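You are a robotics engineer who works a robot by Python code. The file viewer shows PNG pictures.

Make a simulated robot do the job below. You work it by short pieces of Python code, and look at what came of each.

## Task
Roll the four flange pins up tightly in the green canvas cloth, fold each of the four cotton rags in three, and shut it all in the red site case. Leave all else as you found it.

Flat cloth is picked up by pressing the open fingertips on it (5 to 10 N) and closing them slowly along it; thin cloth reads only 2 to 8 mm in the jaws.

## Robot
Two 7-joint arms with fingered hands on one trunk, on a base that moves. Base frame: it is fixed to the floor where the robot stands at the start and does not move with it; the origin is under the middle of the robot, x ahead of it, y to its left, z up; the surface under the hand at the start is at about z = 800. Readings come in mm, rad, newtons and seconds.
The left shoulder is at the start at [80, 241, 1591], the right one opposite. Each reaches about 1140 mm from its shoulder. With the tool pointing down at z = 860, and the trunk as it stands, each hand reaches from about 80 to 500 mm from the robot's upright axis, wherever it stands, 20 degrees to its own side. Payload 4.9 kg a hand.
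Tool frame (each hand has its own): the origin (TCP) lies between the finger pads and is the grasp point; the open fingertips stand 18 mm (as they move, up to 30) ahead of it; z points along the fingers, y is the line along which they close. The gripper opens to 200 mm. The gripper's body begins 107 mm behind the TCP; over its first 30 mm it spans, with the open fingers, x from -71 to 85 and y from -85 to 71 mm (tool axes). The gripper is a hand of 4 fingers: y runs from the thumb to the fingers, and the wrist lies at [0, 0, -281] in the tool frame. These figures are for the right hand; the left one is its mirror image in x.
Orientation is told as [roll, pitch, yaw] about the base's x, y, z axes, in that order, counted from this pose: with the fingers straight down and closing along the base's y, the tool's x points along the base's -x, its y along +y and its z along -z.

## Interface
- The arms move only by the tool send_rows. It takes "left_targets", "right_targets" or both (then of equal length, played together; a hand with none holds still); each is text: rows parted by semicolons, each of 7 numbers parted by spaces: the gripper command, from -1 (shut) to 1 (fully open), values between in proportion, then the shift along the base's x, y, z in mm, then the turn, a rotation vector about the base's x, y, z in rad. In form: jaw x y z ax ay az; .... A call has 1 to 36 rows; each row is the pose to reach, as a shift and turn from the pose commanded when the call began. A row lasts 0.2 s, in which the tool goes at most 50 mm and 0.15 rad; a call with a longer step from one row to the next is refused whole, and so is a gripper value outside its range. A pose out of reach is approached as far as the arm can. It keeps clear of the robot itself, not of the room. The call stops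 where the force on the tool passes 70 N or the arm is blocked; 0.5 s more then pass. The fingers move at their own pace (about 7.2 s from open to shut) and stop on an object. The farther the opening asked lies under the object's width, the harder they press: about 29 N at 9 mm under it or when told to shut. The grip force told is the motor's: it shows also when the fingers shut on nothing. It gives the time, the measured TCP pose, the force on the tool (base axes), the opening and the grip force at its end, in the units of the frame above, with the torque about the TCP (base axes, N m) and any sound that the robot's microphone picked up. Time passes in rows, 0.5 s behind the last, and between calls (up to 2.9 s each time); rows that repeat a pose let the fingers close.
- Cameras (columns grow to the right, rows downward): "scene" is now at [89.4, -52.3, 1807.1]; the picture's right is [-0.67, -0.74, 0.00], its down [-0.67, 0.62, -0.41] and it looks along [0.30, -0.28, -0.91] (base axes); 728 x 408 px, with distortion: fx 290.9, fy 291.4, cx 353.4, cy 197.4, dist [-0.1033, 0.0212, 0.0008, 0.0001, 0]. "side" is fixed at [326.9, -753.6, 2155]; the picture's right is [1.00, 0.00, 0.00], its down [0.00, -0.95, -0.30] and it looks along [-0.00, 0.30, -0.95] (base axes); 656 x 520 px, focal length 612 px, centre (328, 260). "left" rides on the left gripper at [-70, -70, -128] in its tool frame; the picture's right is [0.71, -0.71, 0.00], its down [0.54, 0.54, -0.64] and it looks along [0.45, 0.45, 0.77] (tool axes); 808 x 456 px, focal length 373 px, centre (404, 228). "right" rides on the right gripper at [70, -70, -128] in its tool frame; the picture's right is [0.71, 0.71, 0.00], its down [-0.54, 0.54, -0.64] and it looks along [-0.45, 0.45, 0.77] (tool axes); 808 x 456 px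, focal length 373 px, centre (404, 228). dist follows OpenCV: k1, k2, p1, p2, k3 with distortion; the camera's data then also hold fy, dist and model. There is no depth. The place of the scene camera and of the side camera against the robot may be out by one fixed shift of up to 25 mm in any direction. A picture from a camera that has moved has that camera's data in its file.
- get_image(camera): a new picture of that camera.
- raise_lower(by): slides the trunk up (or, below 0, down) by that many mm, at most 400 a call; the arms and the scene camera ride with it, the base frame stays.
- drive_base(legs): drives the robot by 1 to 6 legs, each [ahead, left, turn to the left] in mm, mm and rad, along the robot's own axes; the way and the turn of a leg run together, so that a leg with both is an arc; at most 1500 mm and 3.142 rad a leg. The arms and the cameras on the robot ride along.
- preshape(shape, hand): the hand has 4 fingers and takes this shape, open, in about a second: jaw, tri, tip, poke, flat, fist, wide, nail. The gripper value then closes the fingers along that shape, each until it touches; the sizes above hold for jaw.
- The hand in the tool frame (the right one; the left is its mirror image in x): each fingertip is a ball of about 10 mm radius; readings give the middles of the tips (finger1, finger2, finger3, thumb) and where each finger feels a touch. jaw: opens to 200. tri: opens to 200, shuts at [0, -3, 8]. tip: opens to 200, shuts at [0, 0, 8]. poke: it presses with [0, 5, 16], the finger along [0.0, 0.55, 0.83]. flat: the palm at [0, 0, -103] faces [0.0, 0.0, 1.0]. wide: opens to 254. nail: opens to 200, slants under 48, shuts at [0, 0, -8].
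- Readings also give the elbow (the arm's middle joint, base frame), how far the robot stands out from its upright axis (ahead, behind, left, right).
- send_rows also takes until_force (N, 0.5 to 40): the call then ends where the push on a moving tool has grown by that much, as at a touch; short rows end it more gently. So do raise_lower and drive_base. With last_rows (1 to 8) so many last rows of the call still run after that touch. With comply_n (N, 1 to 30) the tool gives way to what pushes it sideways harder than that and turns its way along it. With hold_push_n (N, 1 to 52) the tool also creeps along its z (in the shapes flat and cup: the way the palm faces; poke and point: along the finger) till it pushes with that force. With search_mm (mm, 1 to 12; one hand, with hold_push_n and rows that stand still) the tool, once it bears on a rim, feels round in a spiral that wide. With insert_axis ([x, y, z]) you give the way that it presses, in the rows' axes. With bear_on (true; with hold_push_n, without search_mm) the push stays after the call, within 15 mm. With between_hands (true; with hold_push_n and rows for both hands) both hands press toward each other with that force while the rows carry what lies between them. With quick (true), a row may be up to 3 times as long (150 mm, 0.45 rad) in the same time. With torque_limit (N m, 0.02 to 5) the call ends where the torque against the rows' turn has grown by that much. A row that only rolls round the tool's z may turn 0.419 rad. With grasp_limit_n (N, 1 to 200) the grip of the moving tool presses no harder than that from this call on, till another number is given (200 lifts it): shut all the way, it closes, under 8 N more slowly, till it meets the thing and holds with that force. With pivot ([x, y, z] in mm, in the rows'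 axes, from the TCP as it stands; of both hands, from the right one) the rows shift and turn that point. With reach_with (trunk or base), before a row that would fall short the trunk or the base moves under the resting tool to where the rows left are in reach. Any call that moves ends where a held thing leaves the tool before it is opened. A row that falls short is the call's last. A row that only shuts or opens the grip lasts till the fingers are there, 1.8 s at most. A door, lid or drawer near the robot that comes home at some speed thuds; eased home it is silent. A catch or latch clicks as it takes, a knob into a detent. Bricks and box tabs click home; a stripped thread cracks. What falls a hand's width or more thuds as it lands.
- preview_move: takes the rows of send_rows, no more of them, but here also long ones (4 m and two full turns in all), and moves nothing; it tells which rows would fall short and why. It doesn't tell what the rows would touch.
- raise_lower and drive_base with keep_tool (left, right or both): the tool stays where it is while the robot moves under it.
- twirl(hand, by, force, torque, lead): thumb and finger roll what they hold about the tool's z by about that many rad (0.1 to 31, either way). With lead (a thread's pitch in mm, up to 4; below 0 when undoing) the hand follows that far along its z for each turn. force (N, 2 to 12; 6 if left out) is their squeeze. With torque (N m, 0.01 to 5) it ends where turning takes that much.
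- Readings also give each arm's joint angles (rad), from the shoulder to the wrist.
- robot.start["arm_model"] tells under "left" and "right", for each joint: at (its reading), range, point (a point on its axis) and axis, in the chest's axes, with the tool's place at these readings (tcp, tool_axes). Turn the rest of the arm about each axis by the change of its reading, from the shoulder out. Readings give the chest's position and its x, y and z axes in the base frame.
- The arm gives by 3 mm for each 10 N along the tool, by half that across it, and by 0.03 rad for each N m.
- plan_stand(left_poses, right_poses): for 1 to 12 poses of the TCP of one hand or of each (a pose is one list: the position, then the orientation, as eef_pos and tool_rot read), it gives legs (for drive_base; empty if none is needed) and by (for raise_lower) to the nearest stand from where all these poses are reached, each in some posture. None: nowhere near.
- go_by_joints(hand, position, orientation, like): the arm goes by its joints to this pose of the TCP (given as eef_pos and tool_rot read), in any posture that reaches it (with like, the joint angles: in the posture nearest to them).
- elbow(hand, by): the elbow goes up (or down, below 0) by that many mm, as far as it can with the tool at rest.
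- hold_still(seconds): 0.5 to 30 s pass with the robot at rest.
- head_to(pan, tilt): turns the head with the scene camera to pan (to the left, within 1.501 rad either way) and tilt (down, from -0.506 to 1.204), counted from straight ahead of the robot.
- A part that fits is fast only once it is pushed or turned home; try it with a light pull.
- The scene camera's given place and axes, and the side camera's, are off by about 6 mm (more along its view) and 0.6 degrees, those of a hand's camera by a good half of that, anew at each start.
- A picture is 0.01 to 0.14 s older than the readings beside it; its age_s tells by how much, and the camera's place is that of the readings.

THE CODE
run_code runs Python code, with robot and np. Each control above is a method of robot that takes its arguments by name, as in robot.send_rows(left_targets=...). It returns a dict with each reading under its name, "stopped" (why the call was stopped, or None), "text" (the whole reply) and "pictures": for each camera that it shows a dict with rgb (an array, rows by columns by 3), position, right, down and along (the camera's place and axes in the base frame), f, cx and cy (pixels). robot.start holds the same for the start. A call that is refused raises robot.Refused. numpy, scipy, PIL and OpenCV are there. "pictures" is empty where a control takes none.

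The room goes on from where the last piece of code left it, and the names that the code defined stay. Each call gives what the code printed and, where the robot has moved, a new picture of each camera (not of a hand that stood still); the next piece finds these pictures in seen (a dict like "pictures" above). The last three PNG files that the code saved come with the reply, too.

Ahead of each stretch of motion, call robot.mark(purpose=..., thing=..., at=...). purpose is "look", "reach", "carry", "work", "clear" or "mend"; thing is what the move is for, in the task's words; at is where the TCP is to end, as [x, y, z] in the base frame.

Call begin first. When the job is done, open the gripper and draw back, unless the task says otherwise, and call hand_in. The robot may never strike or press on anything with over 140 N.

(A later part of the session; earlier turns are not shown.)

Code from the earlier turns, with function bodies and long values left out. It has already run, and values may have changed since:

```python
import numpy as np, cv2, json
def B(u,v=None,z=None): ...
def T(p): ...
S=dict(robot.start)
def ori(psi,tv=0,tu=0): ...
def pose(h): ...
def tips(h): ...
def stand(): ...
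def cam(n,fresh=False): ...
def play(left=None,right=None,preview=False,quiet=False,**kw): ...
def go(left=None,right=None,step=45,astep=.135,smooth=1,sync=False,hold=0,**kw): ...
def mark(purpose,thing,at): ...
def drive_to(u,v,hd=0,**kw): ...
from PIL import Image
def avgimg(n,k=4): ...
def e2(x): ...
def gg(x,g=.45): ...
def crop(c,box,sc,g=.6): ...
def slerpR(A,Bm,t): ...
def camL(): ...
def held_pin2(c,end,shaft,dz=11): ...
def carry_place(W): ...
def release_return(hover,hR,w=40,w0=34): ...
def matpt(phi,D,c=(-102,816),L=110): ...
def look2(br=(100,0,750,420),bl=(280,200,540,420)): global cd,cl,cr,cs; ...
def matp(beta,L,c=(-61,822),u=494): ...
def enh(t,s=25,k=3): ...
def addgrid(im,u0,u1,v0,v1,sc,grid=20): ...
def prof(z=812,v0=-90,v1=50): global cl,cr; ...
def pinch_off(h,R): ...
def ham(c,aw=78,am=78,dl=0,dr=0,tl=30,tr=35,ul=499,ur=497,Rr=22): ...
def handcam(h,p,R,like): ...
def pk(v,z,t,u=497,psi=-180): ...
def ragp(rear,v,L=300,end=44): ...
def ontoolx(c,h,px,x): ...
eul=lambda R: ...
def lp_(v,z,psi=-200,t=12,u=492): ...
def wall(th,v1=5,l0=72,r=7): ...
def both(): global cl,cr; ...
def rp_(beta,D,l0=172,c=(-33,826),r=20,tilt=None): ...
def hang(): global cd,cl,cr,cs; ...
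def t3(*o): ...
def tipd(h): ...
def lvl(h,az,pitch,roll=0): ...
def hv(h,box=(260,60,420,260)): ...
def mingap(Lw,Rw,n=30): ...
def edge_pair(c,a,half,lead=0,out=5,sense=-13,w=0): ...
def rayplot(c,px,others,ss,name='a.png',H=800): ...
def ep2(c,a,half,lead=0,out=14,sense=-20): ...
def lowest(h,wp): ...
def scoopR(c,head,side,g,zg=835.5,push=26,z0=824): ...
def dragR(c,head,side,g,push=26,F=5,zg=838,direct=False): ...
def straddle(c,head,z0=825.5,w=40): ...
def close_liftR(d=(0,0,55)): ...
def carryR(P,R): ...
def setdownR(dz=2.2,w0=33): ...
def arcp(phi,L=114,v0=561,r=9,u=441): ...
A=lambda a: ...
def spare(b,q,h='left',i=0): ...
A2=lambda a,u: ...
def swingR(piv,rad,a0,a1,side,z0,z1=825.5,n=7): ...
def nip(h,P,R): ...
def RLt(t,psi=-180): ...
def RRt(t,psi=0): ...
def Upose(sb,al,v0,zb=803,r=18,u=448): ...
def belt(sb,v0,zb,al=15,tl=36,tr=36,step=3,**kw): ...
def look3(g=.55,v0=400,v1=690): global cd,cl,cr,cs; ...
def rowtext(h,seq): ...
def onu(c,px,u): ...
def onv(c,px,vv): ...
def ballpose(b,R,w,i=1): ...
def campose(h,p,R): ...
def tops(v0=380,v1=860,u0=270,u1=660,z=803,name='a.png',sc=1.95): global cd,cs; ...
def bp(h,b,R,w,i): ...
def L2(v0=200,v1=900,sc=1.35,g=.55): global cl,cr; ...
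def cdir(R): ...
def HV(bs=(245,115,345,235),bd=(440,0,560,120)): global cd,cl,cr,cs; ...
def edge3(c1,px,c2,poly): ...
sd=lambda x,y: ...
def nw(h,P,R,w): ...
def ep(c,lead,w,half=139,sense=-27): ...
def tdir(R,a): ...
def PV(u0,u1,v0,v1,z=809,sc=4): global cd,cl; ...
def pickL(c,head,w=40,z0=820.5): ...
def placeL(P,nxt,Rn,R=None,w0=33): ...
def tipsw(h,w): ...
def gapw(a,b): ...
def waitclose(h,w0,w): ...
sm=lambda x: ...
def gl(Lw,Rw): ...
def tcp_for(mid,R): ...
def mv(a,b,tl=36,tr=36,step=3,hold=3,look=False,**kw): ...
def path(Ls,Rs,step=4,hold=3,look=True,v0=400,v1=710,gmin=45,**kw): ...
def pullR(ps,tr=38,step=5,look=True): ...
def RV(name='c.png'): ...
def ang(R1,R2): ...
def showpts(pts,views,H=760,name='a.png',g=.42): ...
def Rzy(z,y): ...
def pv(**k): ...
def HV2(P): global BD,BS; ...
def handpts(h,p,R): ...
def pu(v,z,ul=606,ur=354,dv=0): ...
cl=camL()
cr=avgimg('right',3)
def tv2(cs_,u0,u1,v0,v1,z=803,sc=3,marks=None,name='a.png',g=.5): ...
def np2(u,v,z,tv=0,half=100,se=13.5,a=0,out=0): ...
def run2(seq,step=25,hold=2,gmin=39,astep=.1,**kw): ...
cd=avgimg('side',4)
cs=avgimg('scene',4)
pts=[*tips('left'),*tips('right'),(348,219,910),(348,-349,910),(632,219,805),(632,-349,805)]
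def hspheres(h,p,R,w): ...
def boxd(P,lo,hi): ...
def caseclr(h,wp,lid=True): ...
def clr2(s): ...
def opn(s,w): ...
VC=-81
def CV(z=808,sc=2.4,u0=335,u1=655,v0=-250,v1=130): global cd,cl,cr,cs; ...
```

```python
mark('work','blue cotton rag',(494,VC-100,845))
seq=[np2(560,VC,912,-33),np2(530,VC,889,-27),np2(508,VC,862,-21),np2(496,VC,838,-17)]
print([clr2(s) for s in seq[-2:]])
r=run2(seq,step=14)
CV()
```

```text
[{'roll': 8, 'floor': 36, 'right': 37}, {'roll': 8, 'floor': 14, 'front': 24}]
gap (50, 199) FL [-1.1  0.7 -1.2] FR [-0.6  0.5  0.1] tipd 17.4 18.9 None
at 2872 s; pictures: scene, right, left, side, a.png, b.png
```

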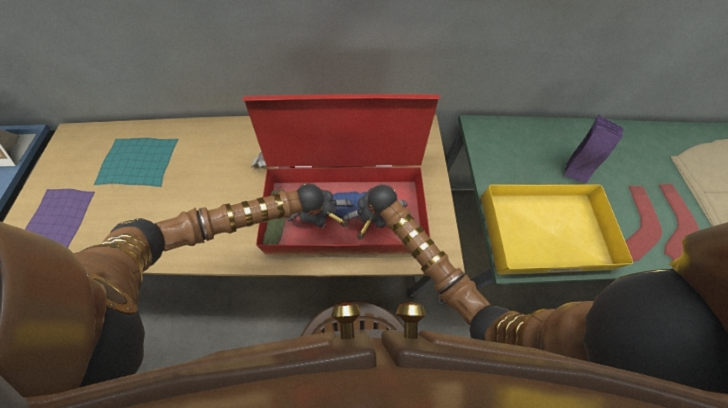

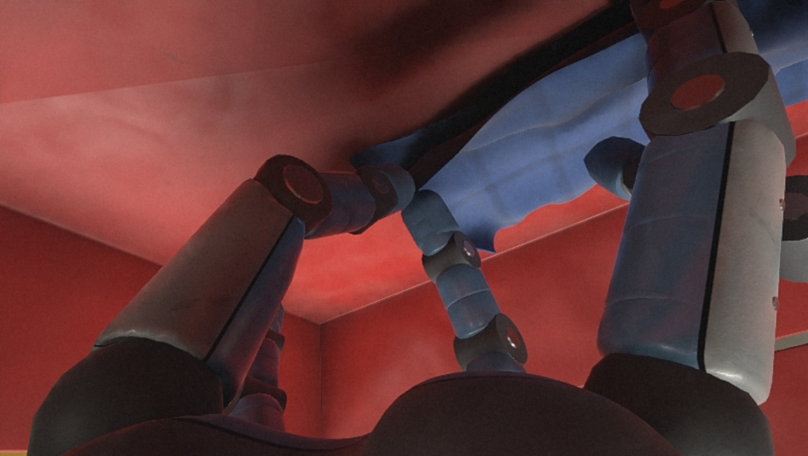

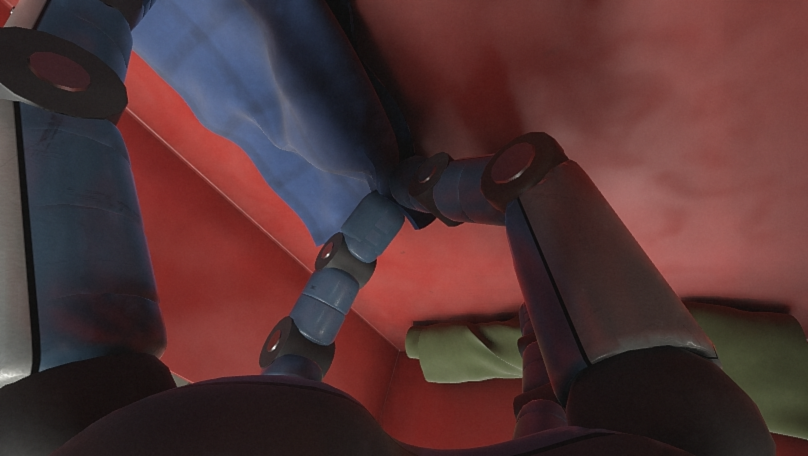

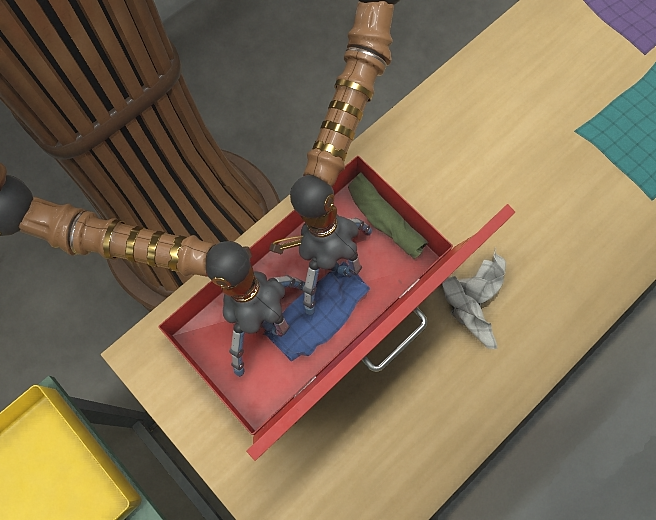

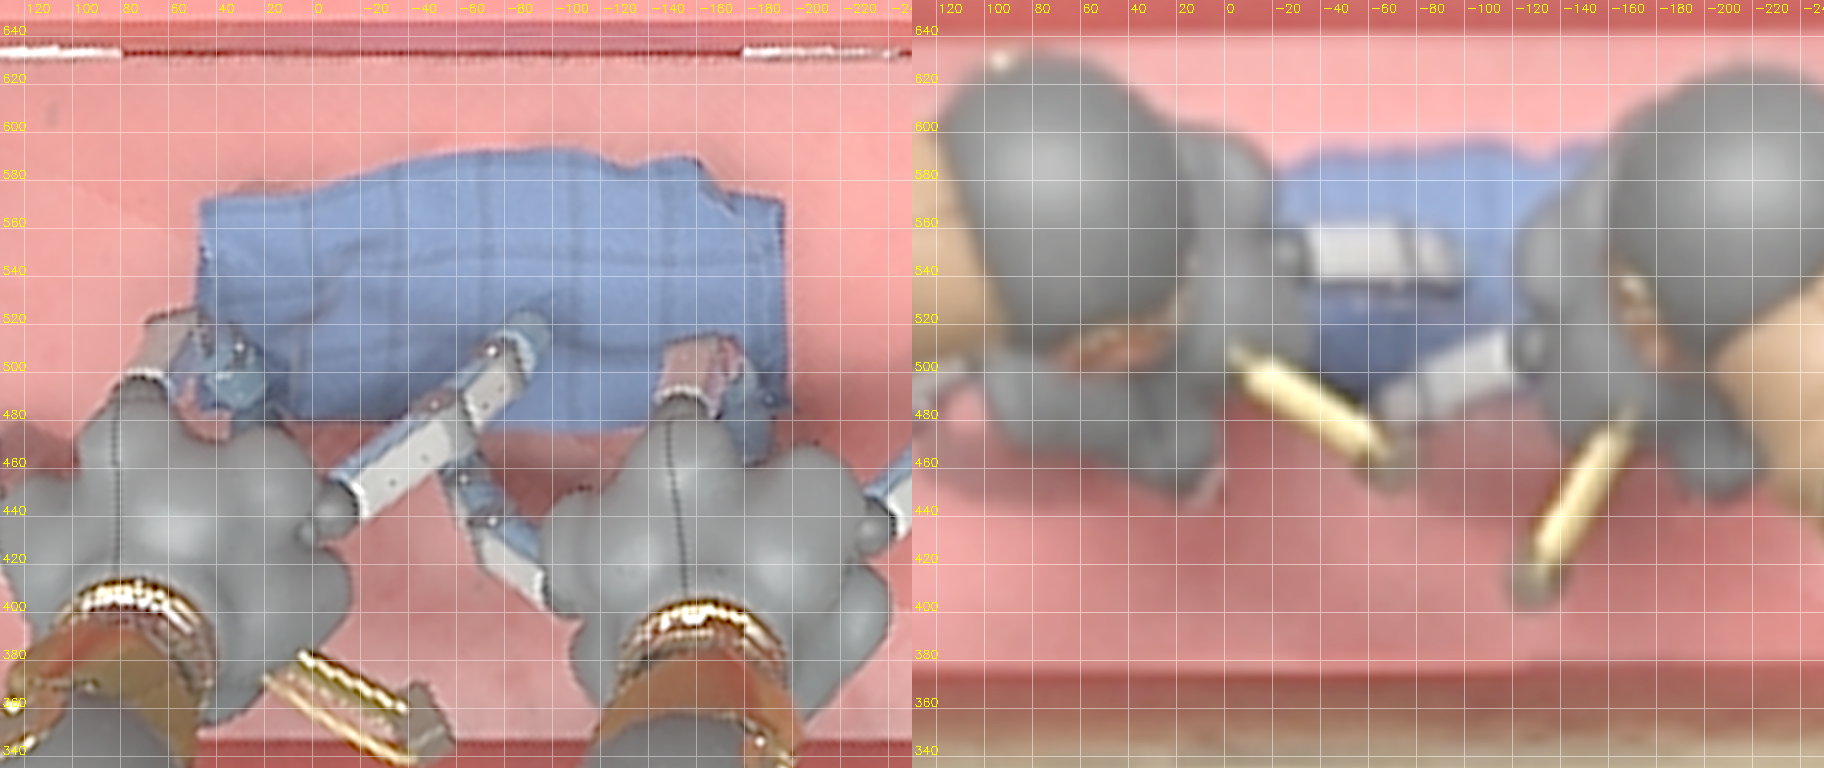

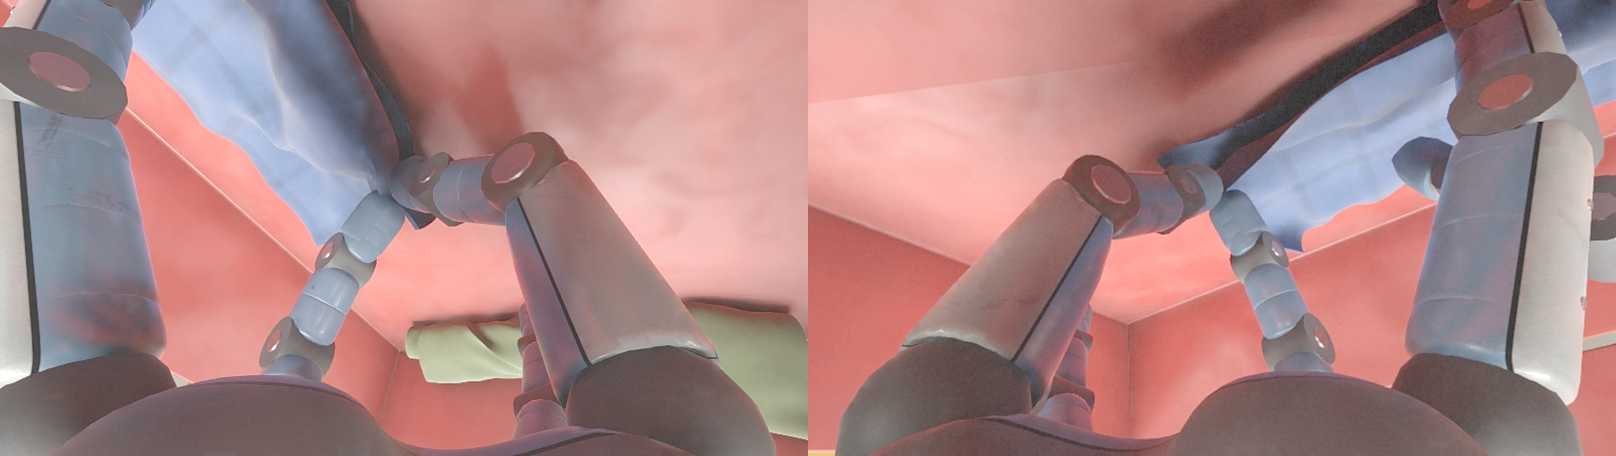

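```python
def rel2(d=(-1,0,0),w1=24,up=(-25,0,90)):
    a={}
    for h in ('left','right'):
        p,R=pose(h);p=T(p);d_=np.array(d,float)
        a[h]=[(p+d_*s+[0,0,z],R,w) for s,z,w in ((2,0,6),(4,1,12),(6,3,18),(8,6,w1),(9,12,w1),(11,24,w1))]
        a[h]+=[(p+d_*11+[0,0,24]+np.array(up)*f,R,w1) for f in (.25,.55,.85,1,1)]
    print([clr2((a['left'][i],a['right'][i])) for i in (1,3,5,7)])
    return play(**a,quiet=True)
mark('clear','blue cotton rag',(460,VC-100,960))
r=rel2()
CV()
```

```text
[{'roll': -10, 'right': 9, 'floor': 16}, {'roll': -9, 'right': 9, 'floor': 19}, {'right': 9, 'roll': 9, 'front': 32}, {'right': 26, 'front': 31, 'left': 42}]
at 2874 s; pictures: scene, right, left, side, a.png, b.png
```

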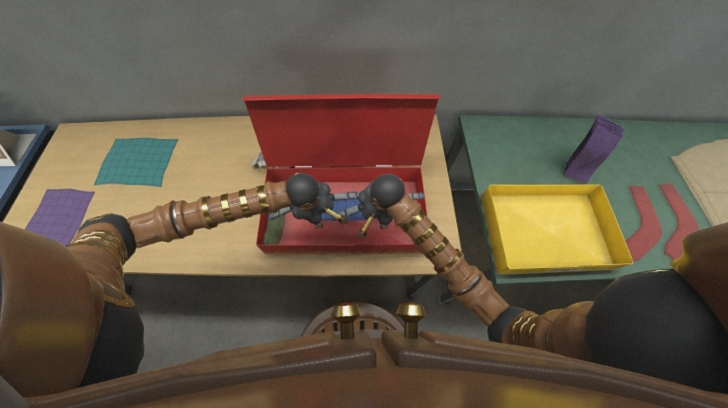

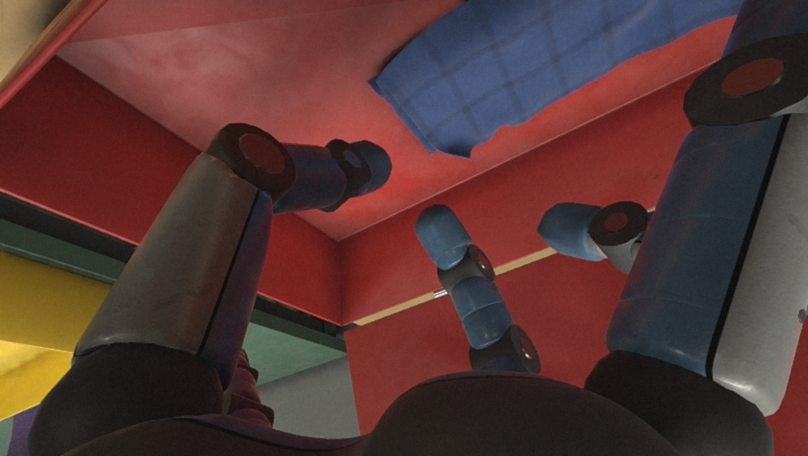

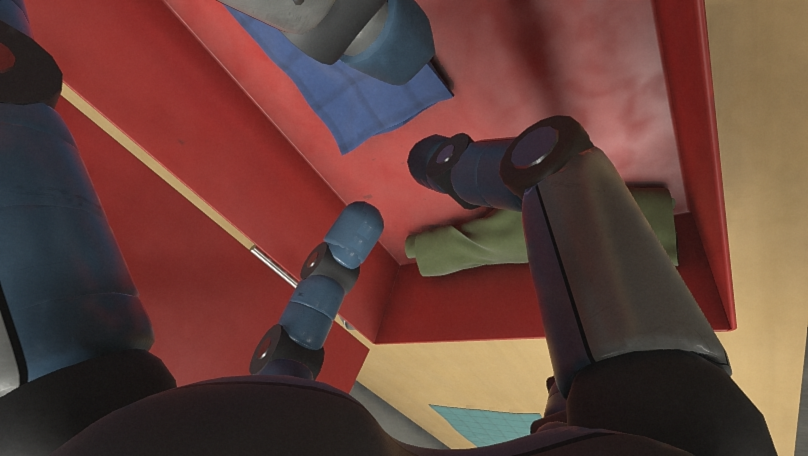

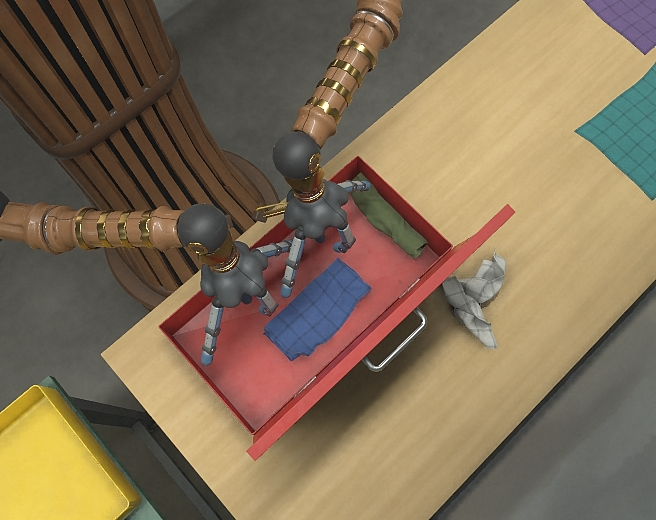

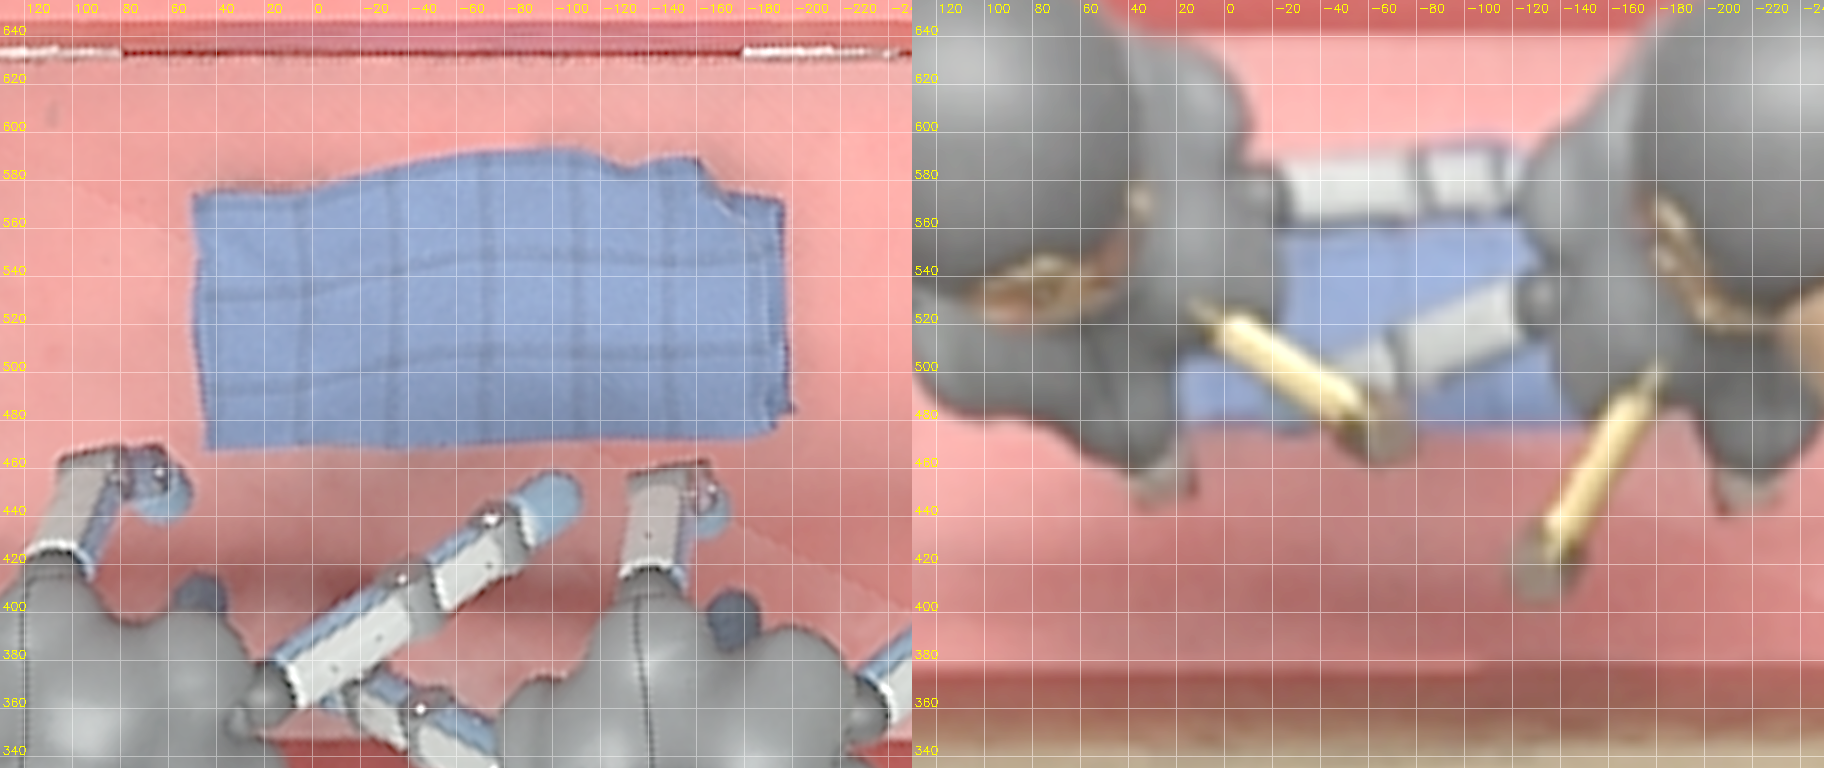

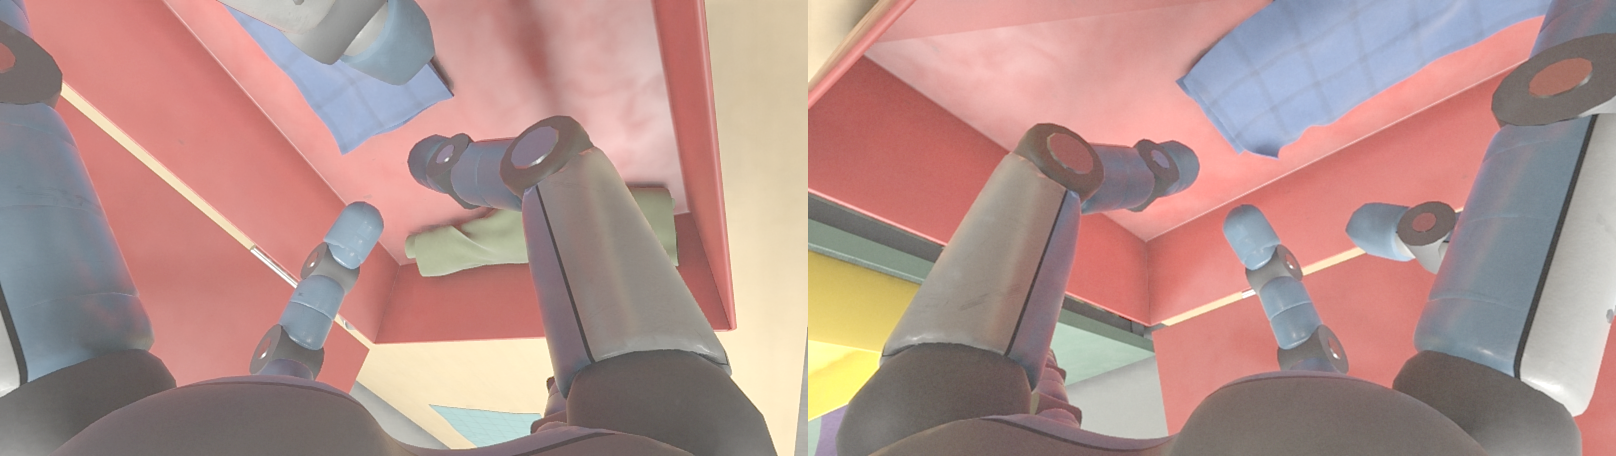

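```python
print([lowest(h,(T(pose(h)[0]),pose(h)[1])) for h in ('left','right')],[ (hspheres(h,T(pose(h)[0]),pose(h)[1],24)[0][:,2]-hspheres(h,T(pose(h)[0]),pose(h)[1],24)[1]).min().round() for h in ('left','right')])
mark('reach','purple cotton rag',(460,880,960))
r=drive_to(-47,950,0)
cs=avgimg('scene',5);cd=avgimg('side',4);cl=camL()
tv2((cs,cl),260,680,980,1320,sc=2.6)
```

```text
[[978, 955, 959, 942], [961, 957, 982, 945]] [np.float64(933.0), np.float64(936.0)]
left T [ 465.9 1072.1  956.2] psi,tv,tu [-77.3 -16.9  -0.1] F [-1.   1.  -2.2] w 25.0 g 0.1 q [1.05, 0.88, -2.17, 2.04, 0.4, -1.39, 1.53]
right T [458.9 871.1 959.2] psi,tv,tu [-77.2 -17.1  -0.2] F [-0.7  1.6  0.1] w 24.6 g 0.0 q [-1.53, -0.27, 0.87, 2.01, 0.02, -1.6, 0.46]
t 2880.4 stand [ -42.   945.5   -0.8 1600.7]
at 2880 s; pictures: scene, right, left, side, a.png
```

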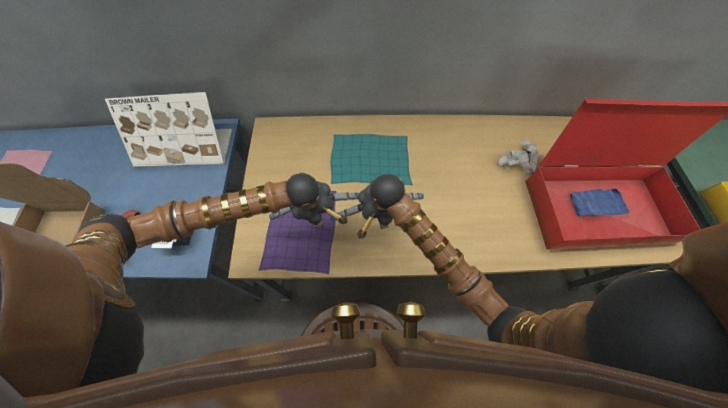

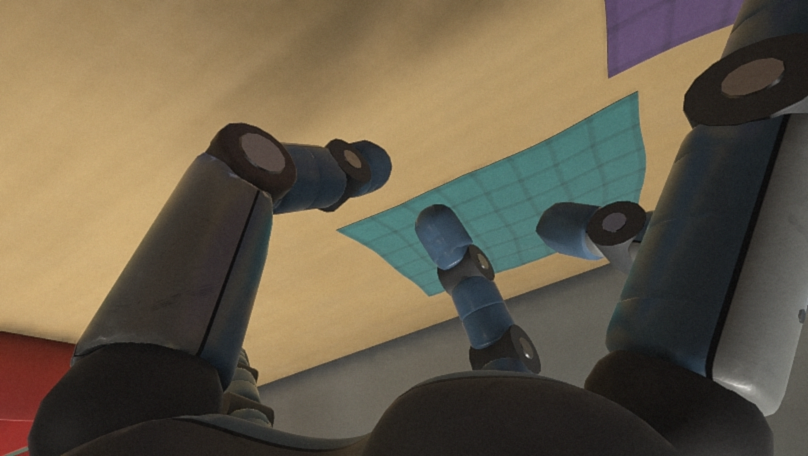

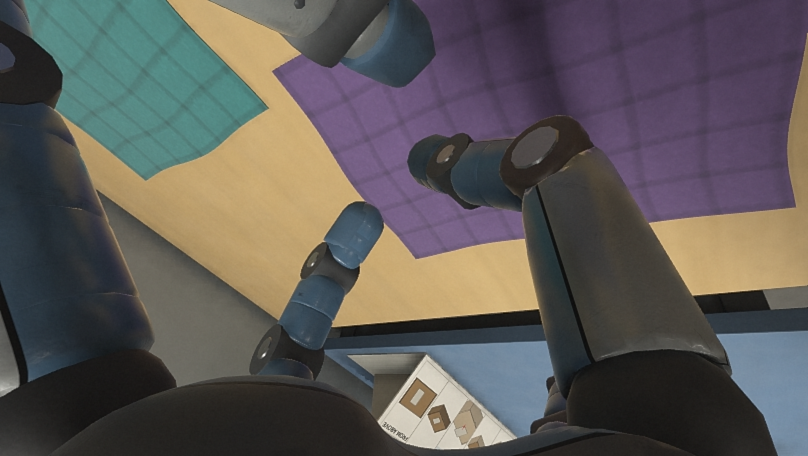

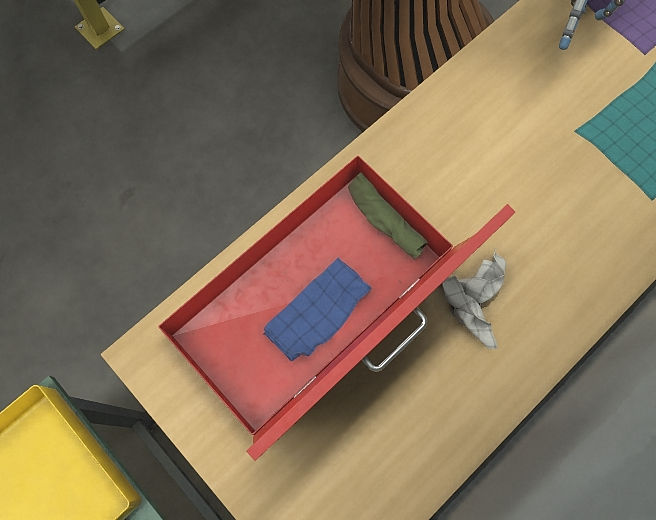

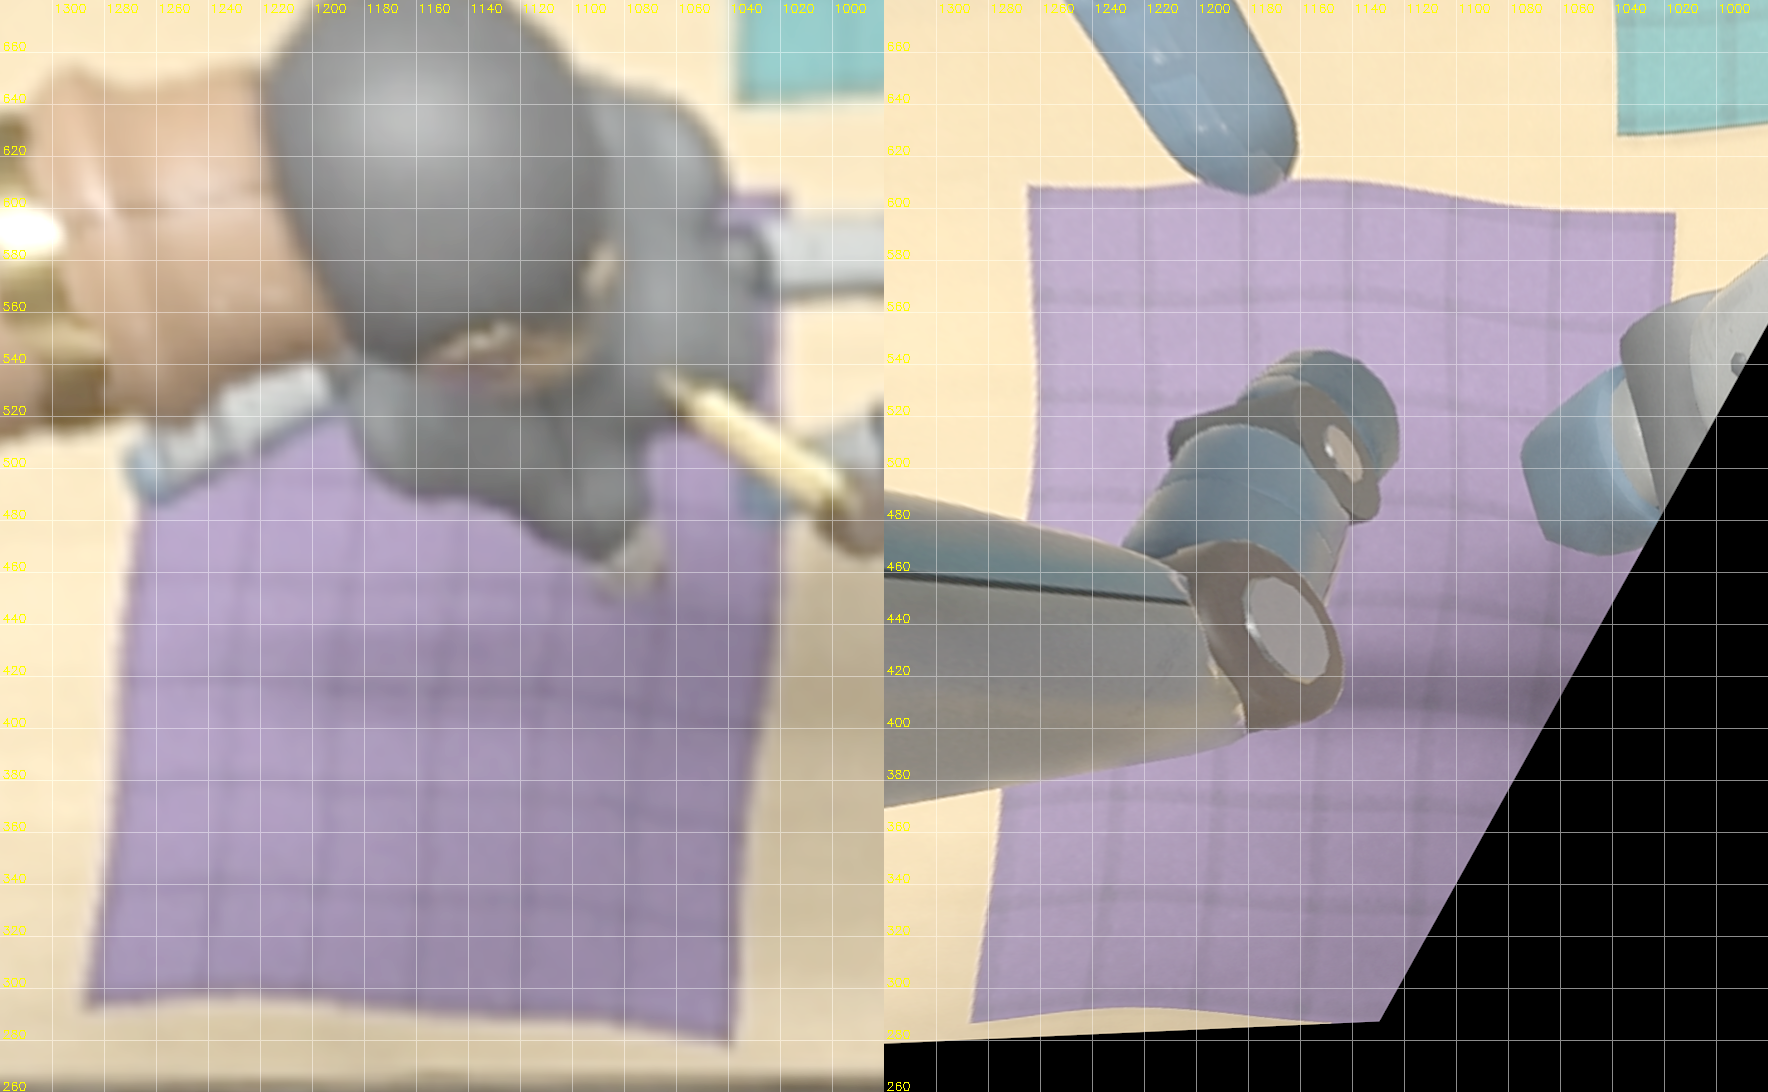

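```python
RN=ori(-93+13,0,0);pL=(394,1254.5);pR=(383,1049.5)
Lw=[(np.array([420,1200,915.]),slerpR(pose('left')[1],RN,.8),38),(np.array([*pL,865.]),RN,42)]
Rw=[(np.array([411,996,915.]),slerpR(pose('right')[1],RN,.8),38),(np.array([*pR,865.]),RN,42)]
g=mingap(Lw,Rw);s=pv(left=Lw,right=Rw,sync=True);print(min(g),s)
assert min(g)[0]>=39 and s=='OK'
mark('reach','purple cotton rag',(*pL,820))
r=go(left=Lw,right=Rw,sync=True,step=30,quiet=True,hold=1)
cl=camL();cr=avgimg('right',3)
mk=[tips(h)[i] for h in ('left','right') for i in (1,3)]
tv2((cl,cr),270,500,1000,1300,marks=mk)
print(T(np.array(S['left_elbow'])))
```

```text
(46, 203) OK
[ 175.1 1540.7 1357. ]
at 2883 s; pictures: scene, right, left, side, a.png
```

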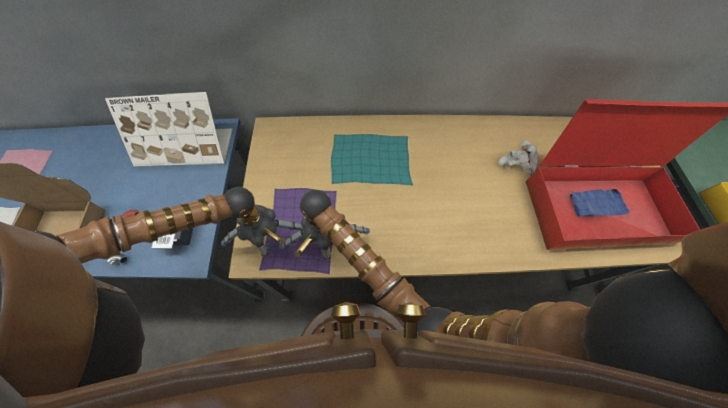

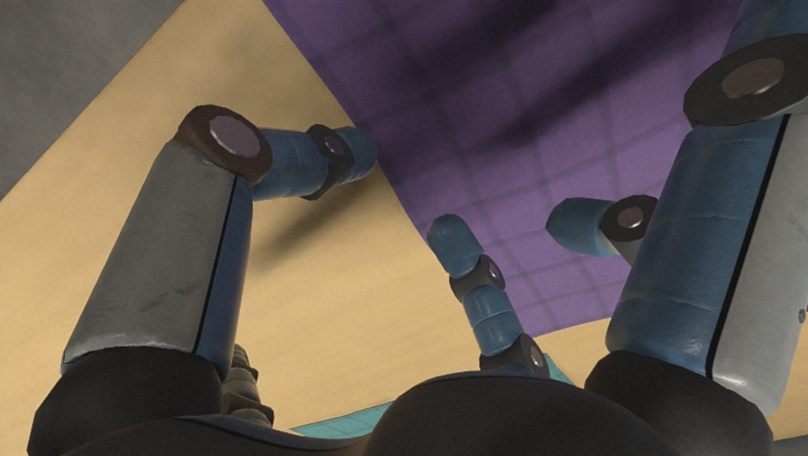

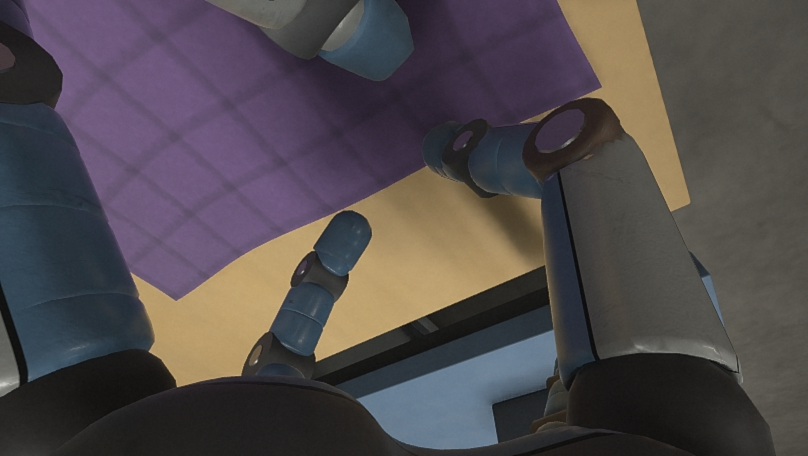

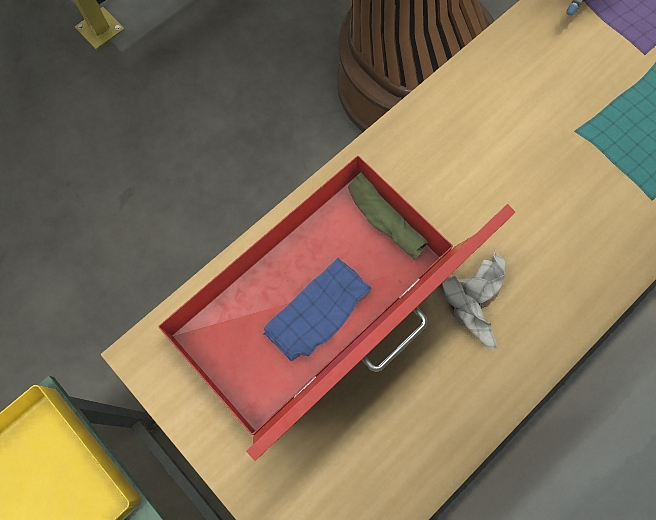

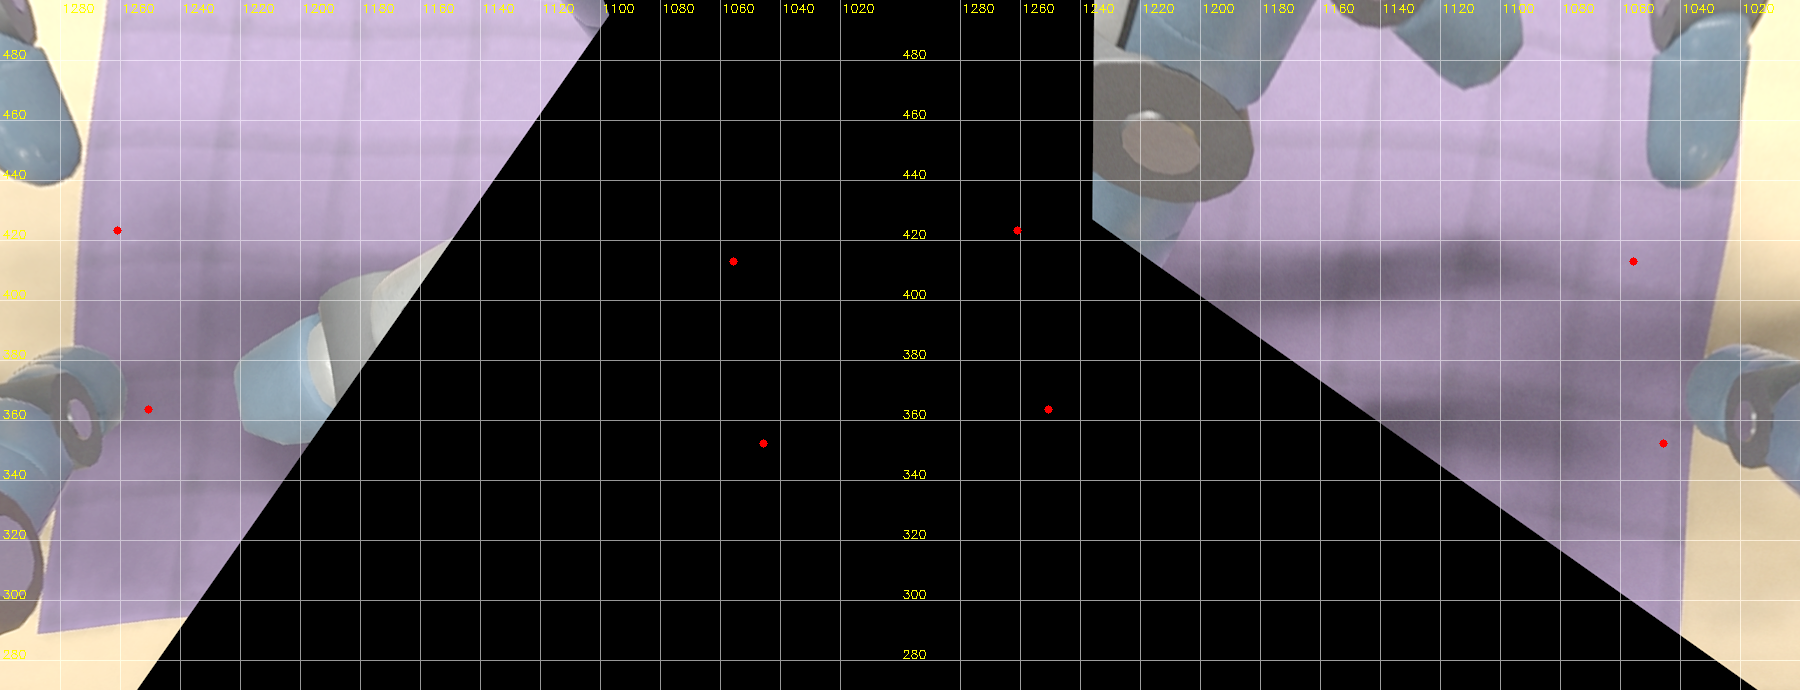

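```python
def pinchN(pL,pR,RN,thing,dirn,w=42):
    tg={'left':(pL,RN),'right':(pR,RN)};zt=826
    mark('reach',thing,[*pL,820])
    go(**{h:[((*t[0],zt+8),t[1],w),((*t[0],zt-2),t[1],w)] for h,t in tg.items()},step=14,quiet=True)
    play(**{h:[(np.array([*t[0],zt-7.]),t[1],w)]*4 for h,t in tg.items()},hold_push_n=9,quiet=True)
    print({h:(T(S[h+'_eef_pos'])[2].round(1),T(S[h+'_force'])[2].round(1)) for h in tg})
    closeN(thing,dirn,w)
def closeN(thing,dirn,w=42):
    mark('work',thing,[*T(pose('left')[0])[:2],819])
    play(**{h:[(T(pose(h)[0]),pose(h)[1],0)]*12 for h in ('left','right')},hold_push_n=9,grasp_limit_n=9,quiet=True)
    print('closed',tipd('left'),tipd('right'))
    a={}
    for h in ('left','right'):
        p,R=pose(h);p=T(p);a[h]=[(p+[d*.15*dirn[0],d*.15*dirn[1],d],R,0) for d in (4,10,20,33,48,62)]
    play(**a,grasp_limit_n=20,quiet=True)
    print('lifted',tipd('left'),tipd('right'))
pinchN((394,1255),(383,1050.5),RN,'purple cotton rag',(1,0))
cl=camL();cr=avgimg('right',3)
Image.fromarray(np.hstack([gg(cl['rgb'],.45),gg(cr['rgb'],.45)])).save('b.png')
```

```text
{'left': (np.float64(818.8), np.float64(8.3)), 'right': (np.float64(819.6), np.float64(10.5))}
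closed 14.4 18.3
STOPPED: stopped in row 4 (left hand): the held thing left the tool; the commanded pose is now the measured one
lifted 17.2 16.7
at 2895 s; pictures: scene, right, left, side, b.png
```

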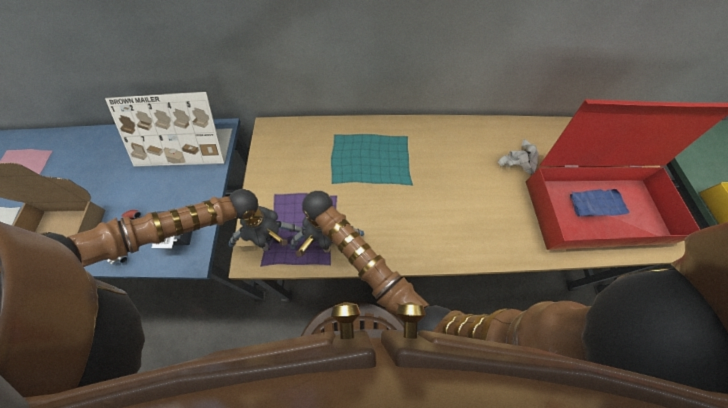

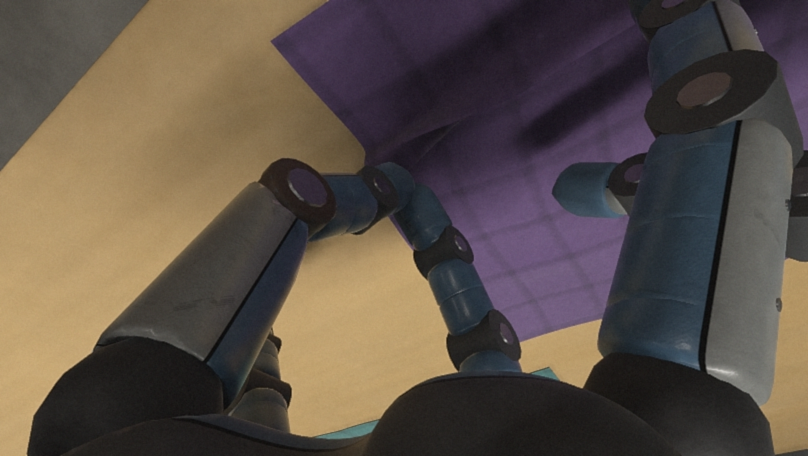

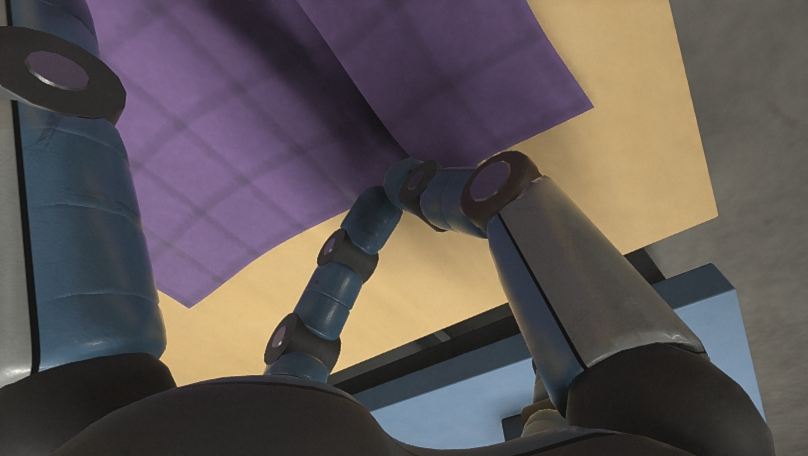

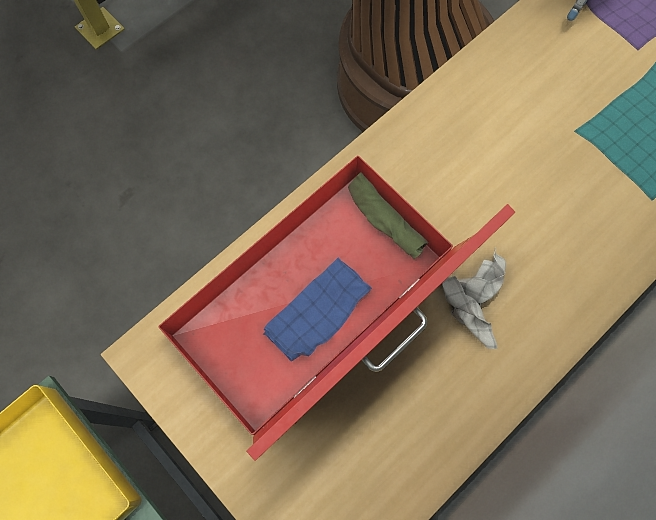

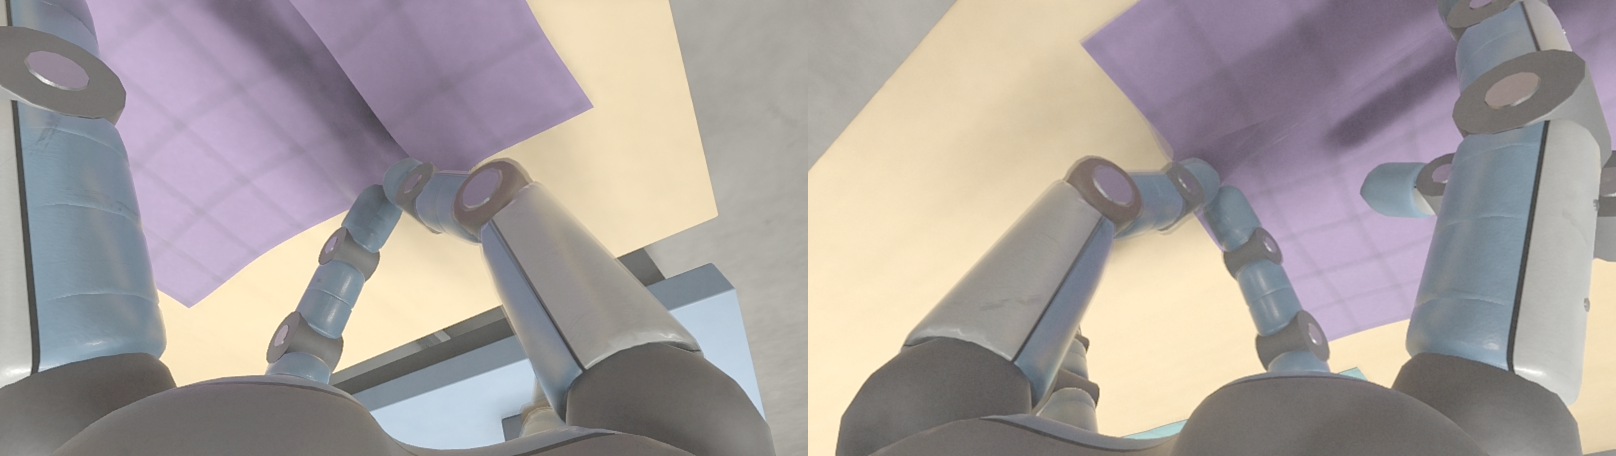

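```python
cl=cam('left',True);cl['cx']-=11;cr=cam('right',True)
print(T(pose('left')[0]),T(pose('right')[0]),S['left_fingertips'],S['right_fingertips'],S['left_width'],S['right_width'])
Image.fromarray(np.hstack([crop(cl,(290,60,510,290),4,.4),crop(cr,(290,60,510,290),4,.4)])).save('a.png')
cs=avgimg('scene',5)
tv2((cl,cr),270,620,1000,1300,name='b.png')
```

```text
[ 398.1 1254.8  844.9] [ 388.1 1050.7  848. ] [[-145.2, 0.3, -11.9], [-0.2, 9.0, 8.7], [145.2, 0.0, -12.3], [0.4, -8.2, 8.6]] [[115.0, -0.7, 6.9], [-0.4, 7.2, 8.4], [-126.7, 0.3, 2.0], [-0.4, -9.5, 9.0]] 0.0 0.0
at 2895 s; pictures: a.png, b.png
```

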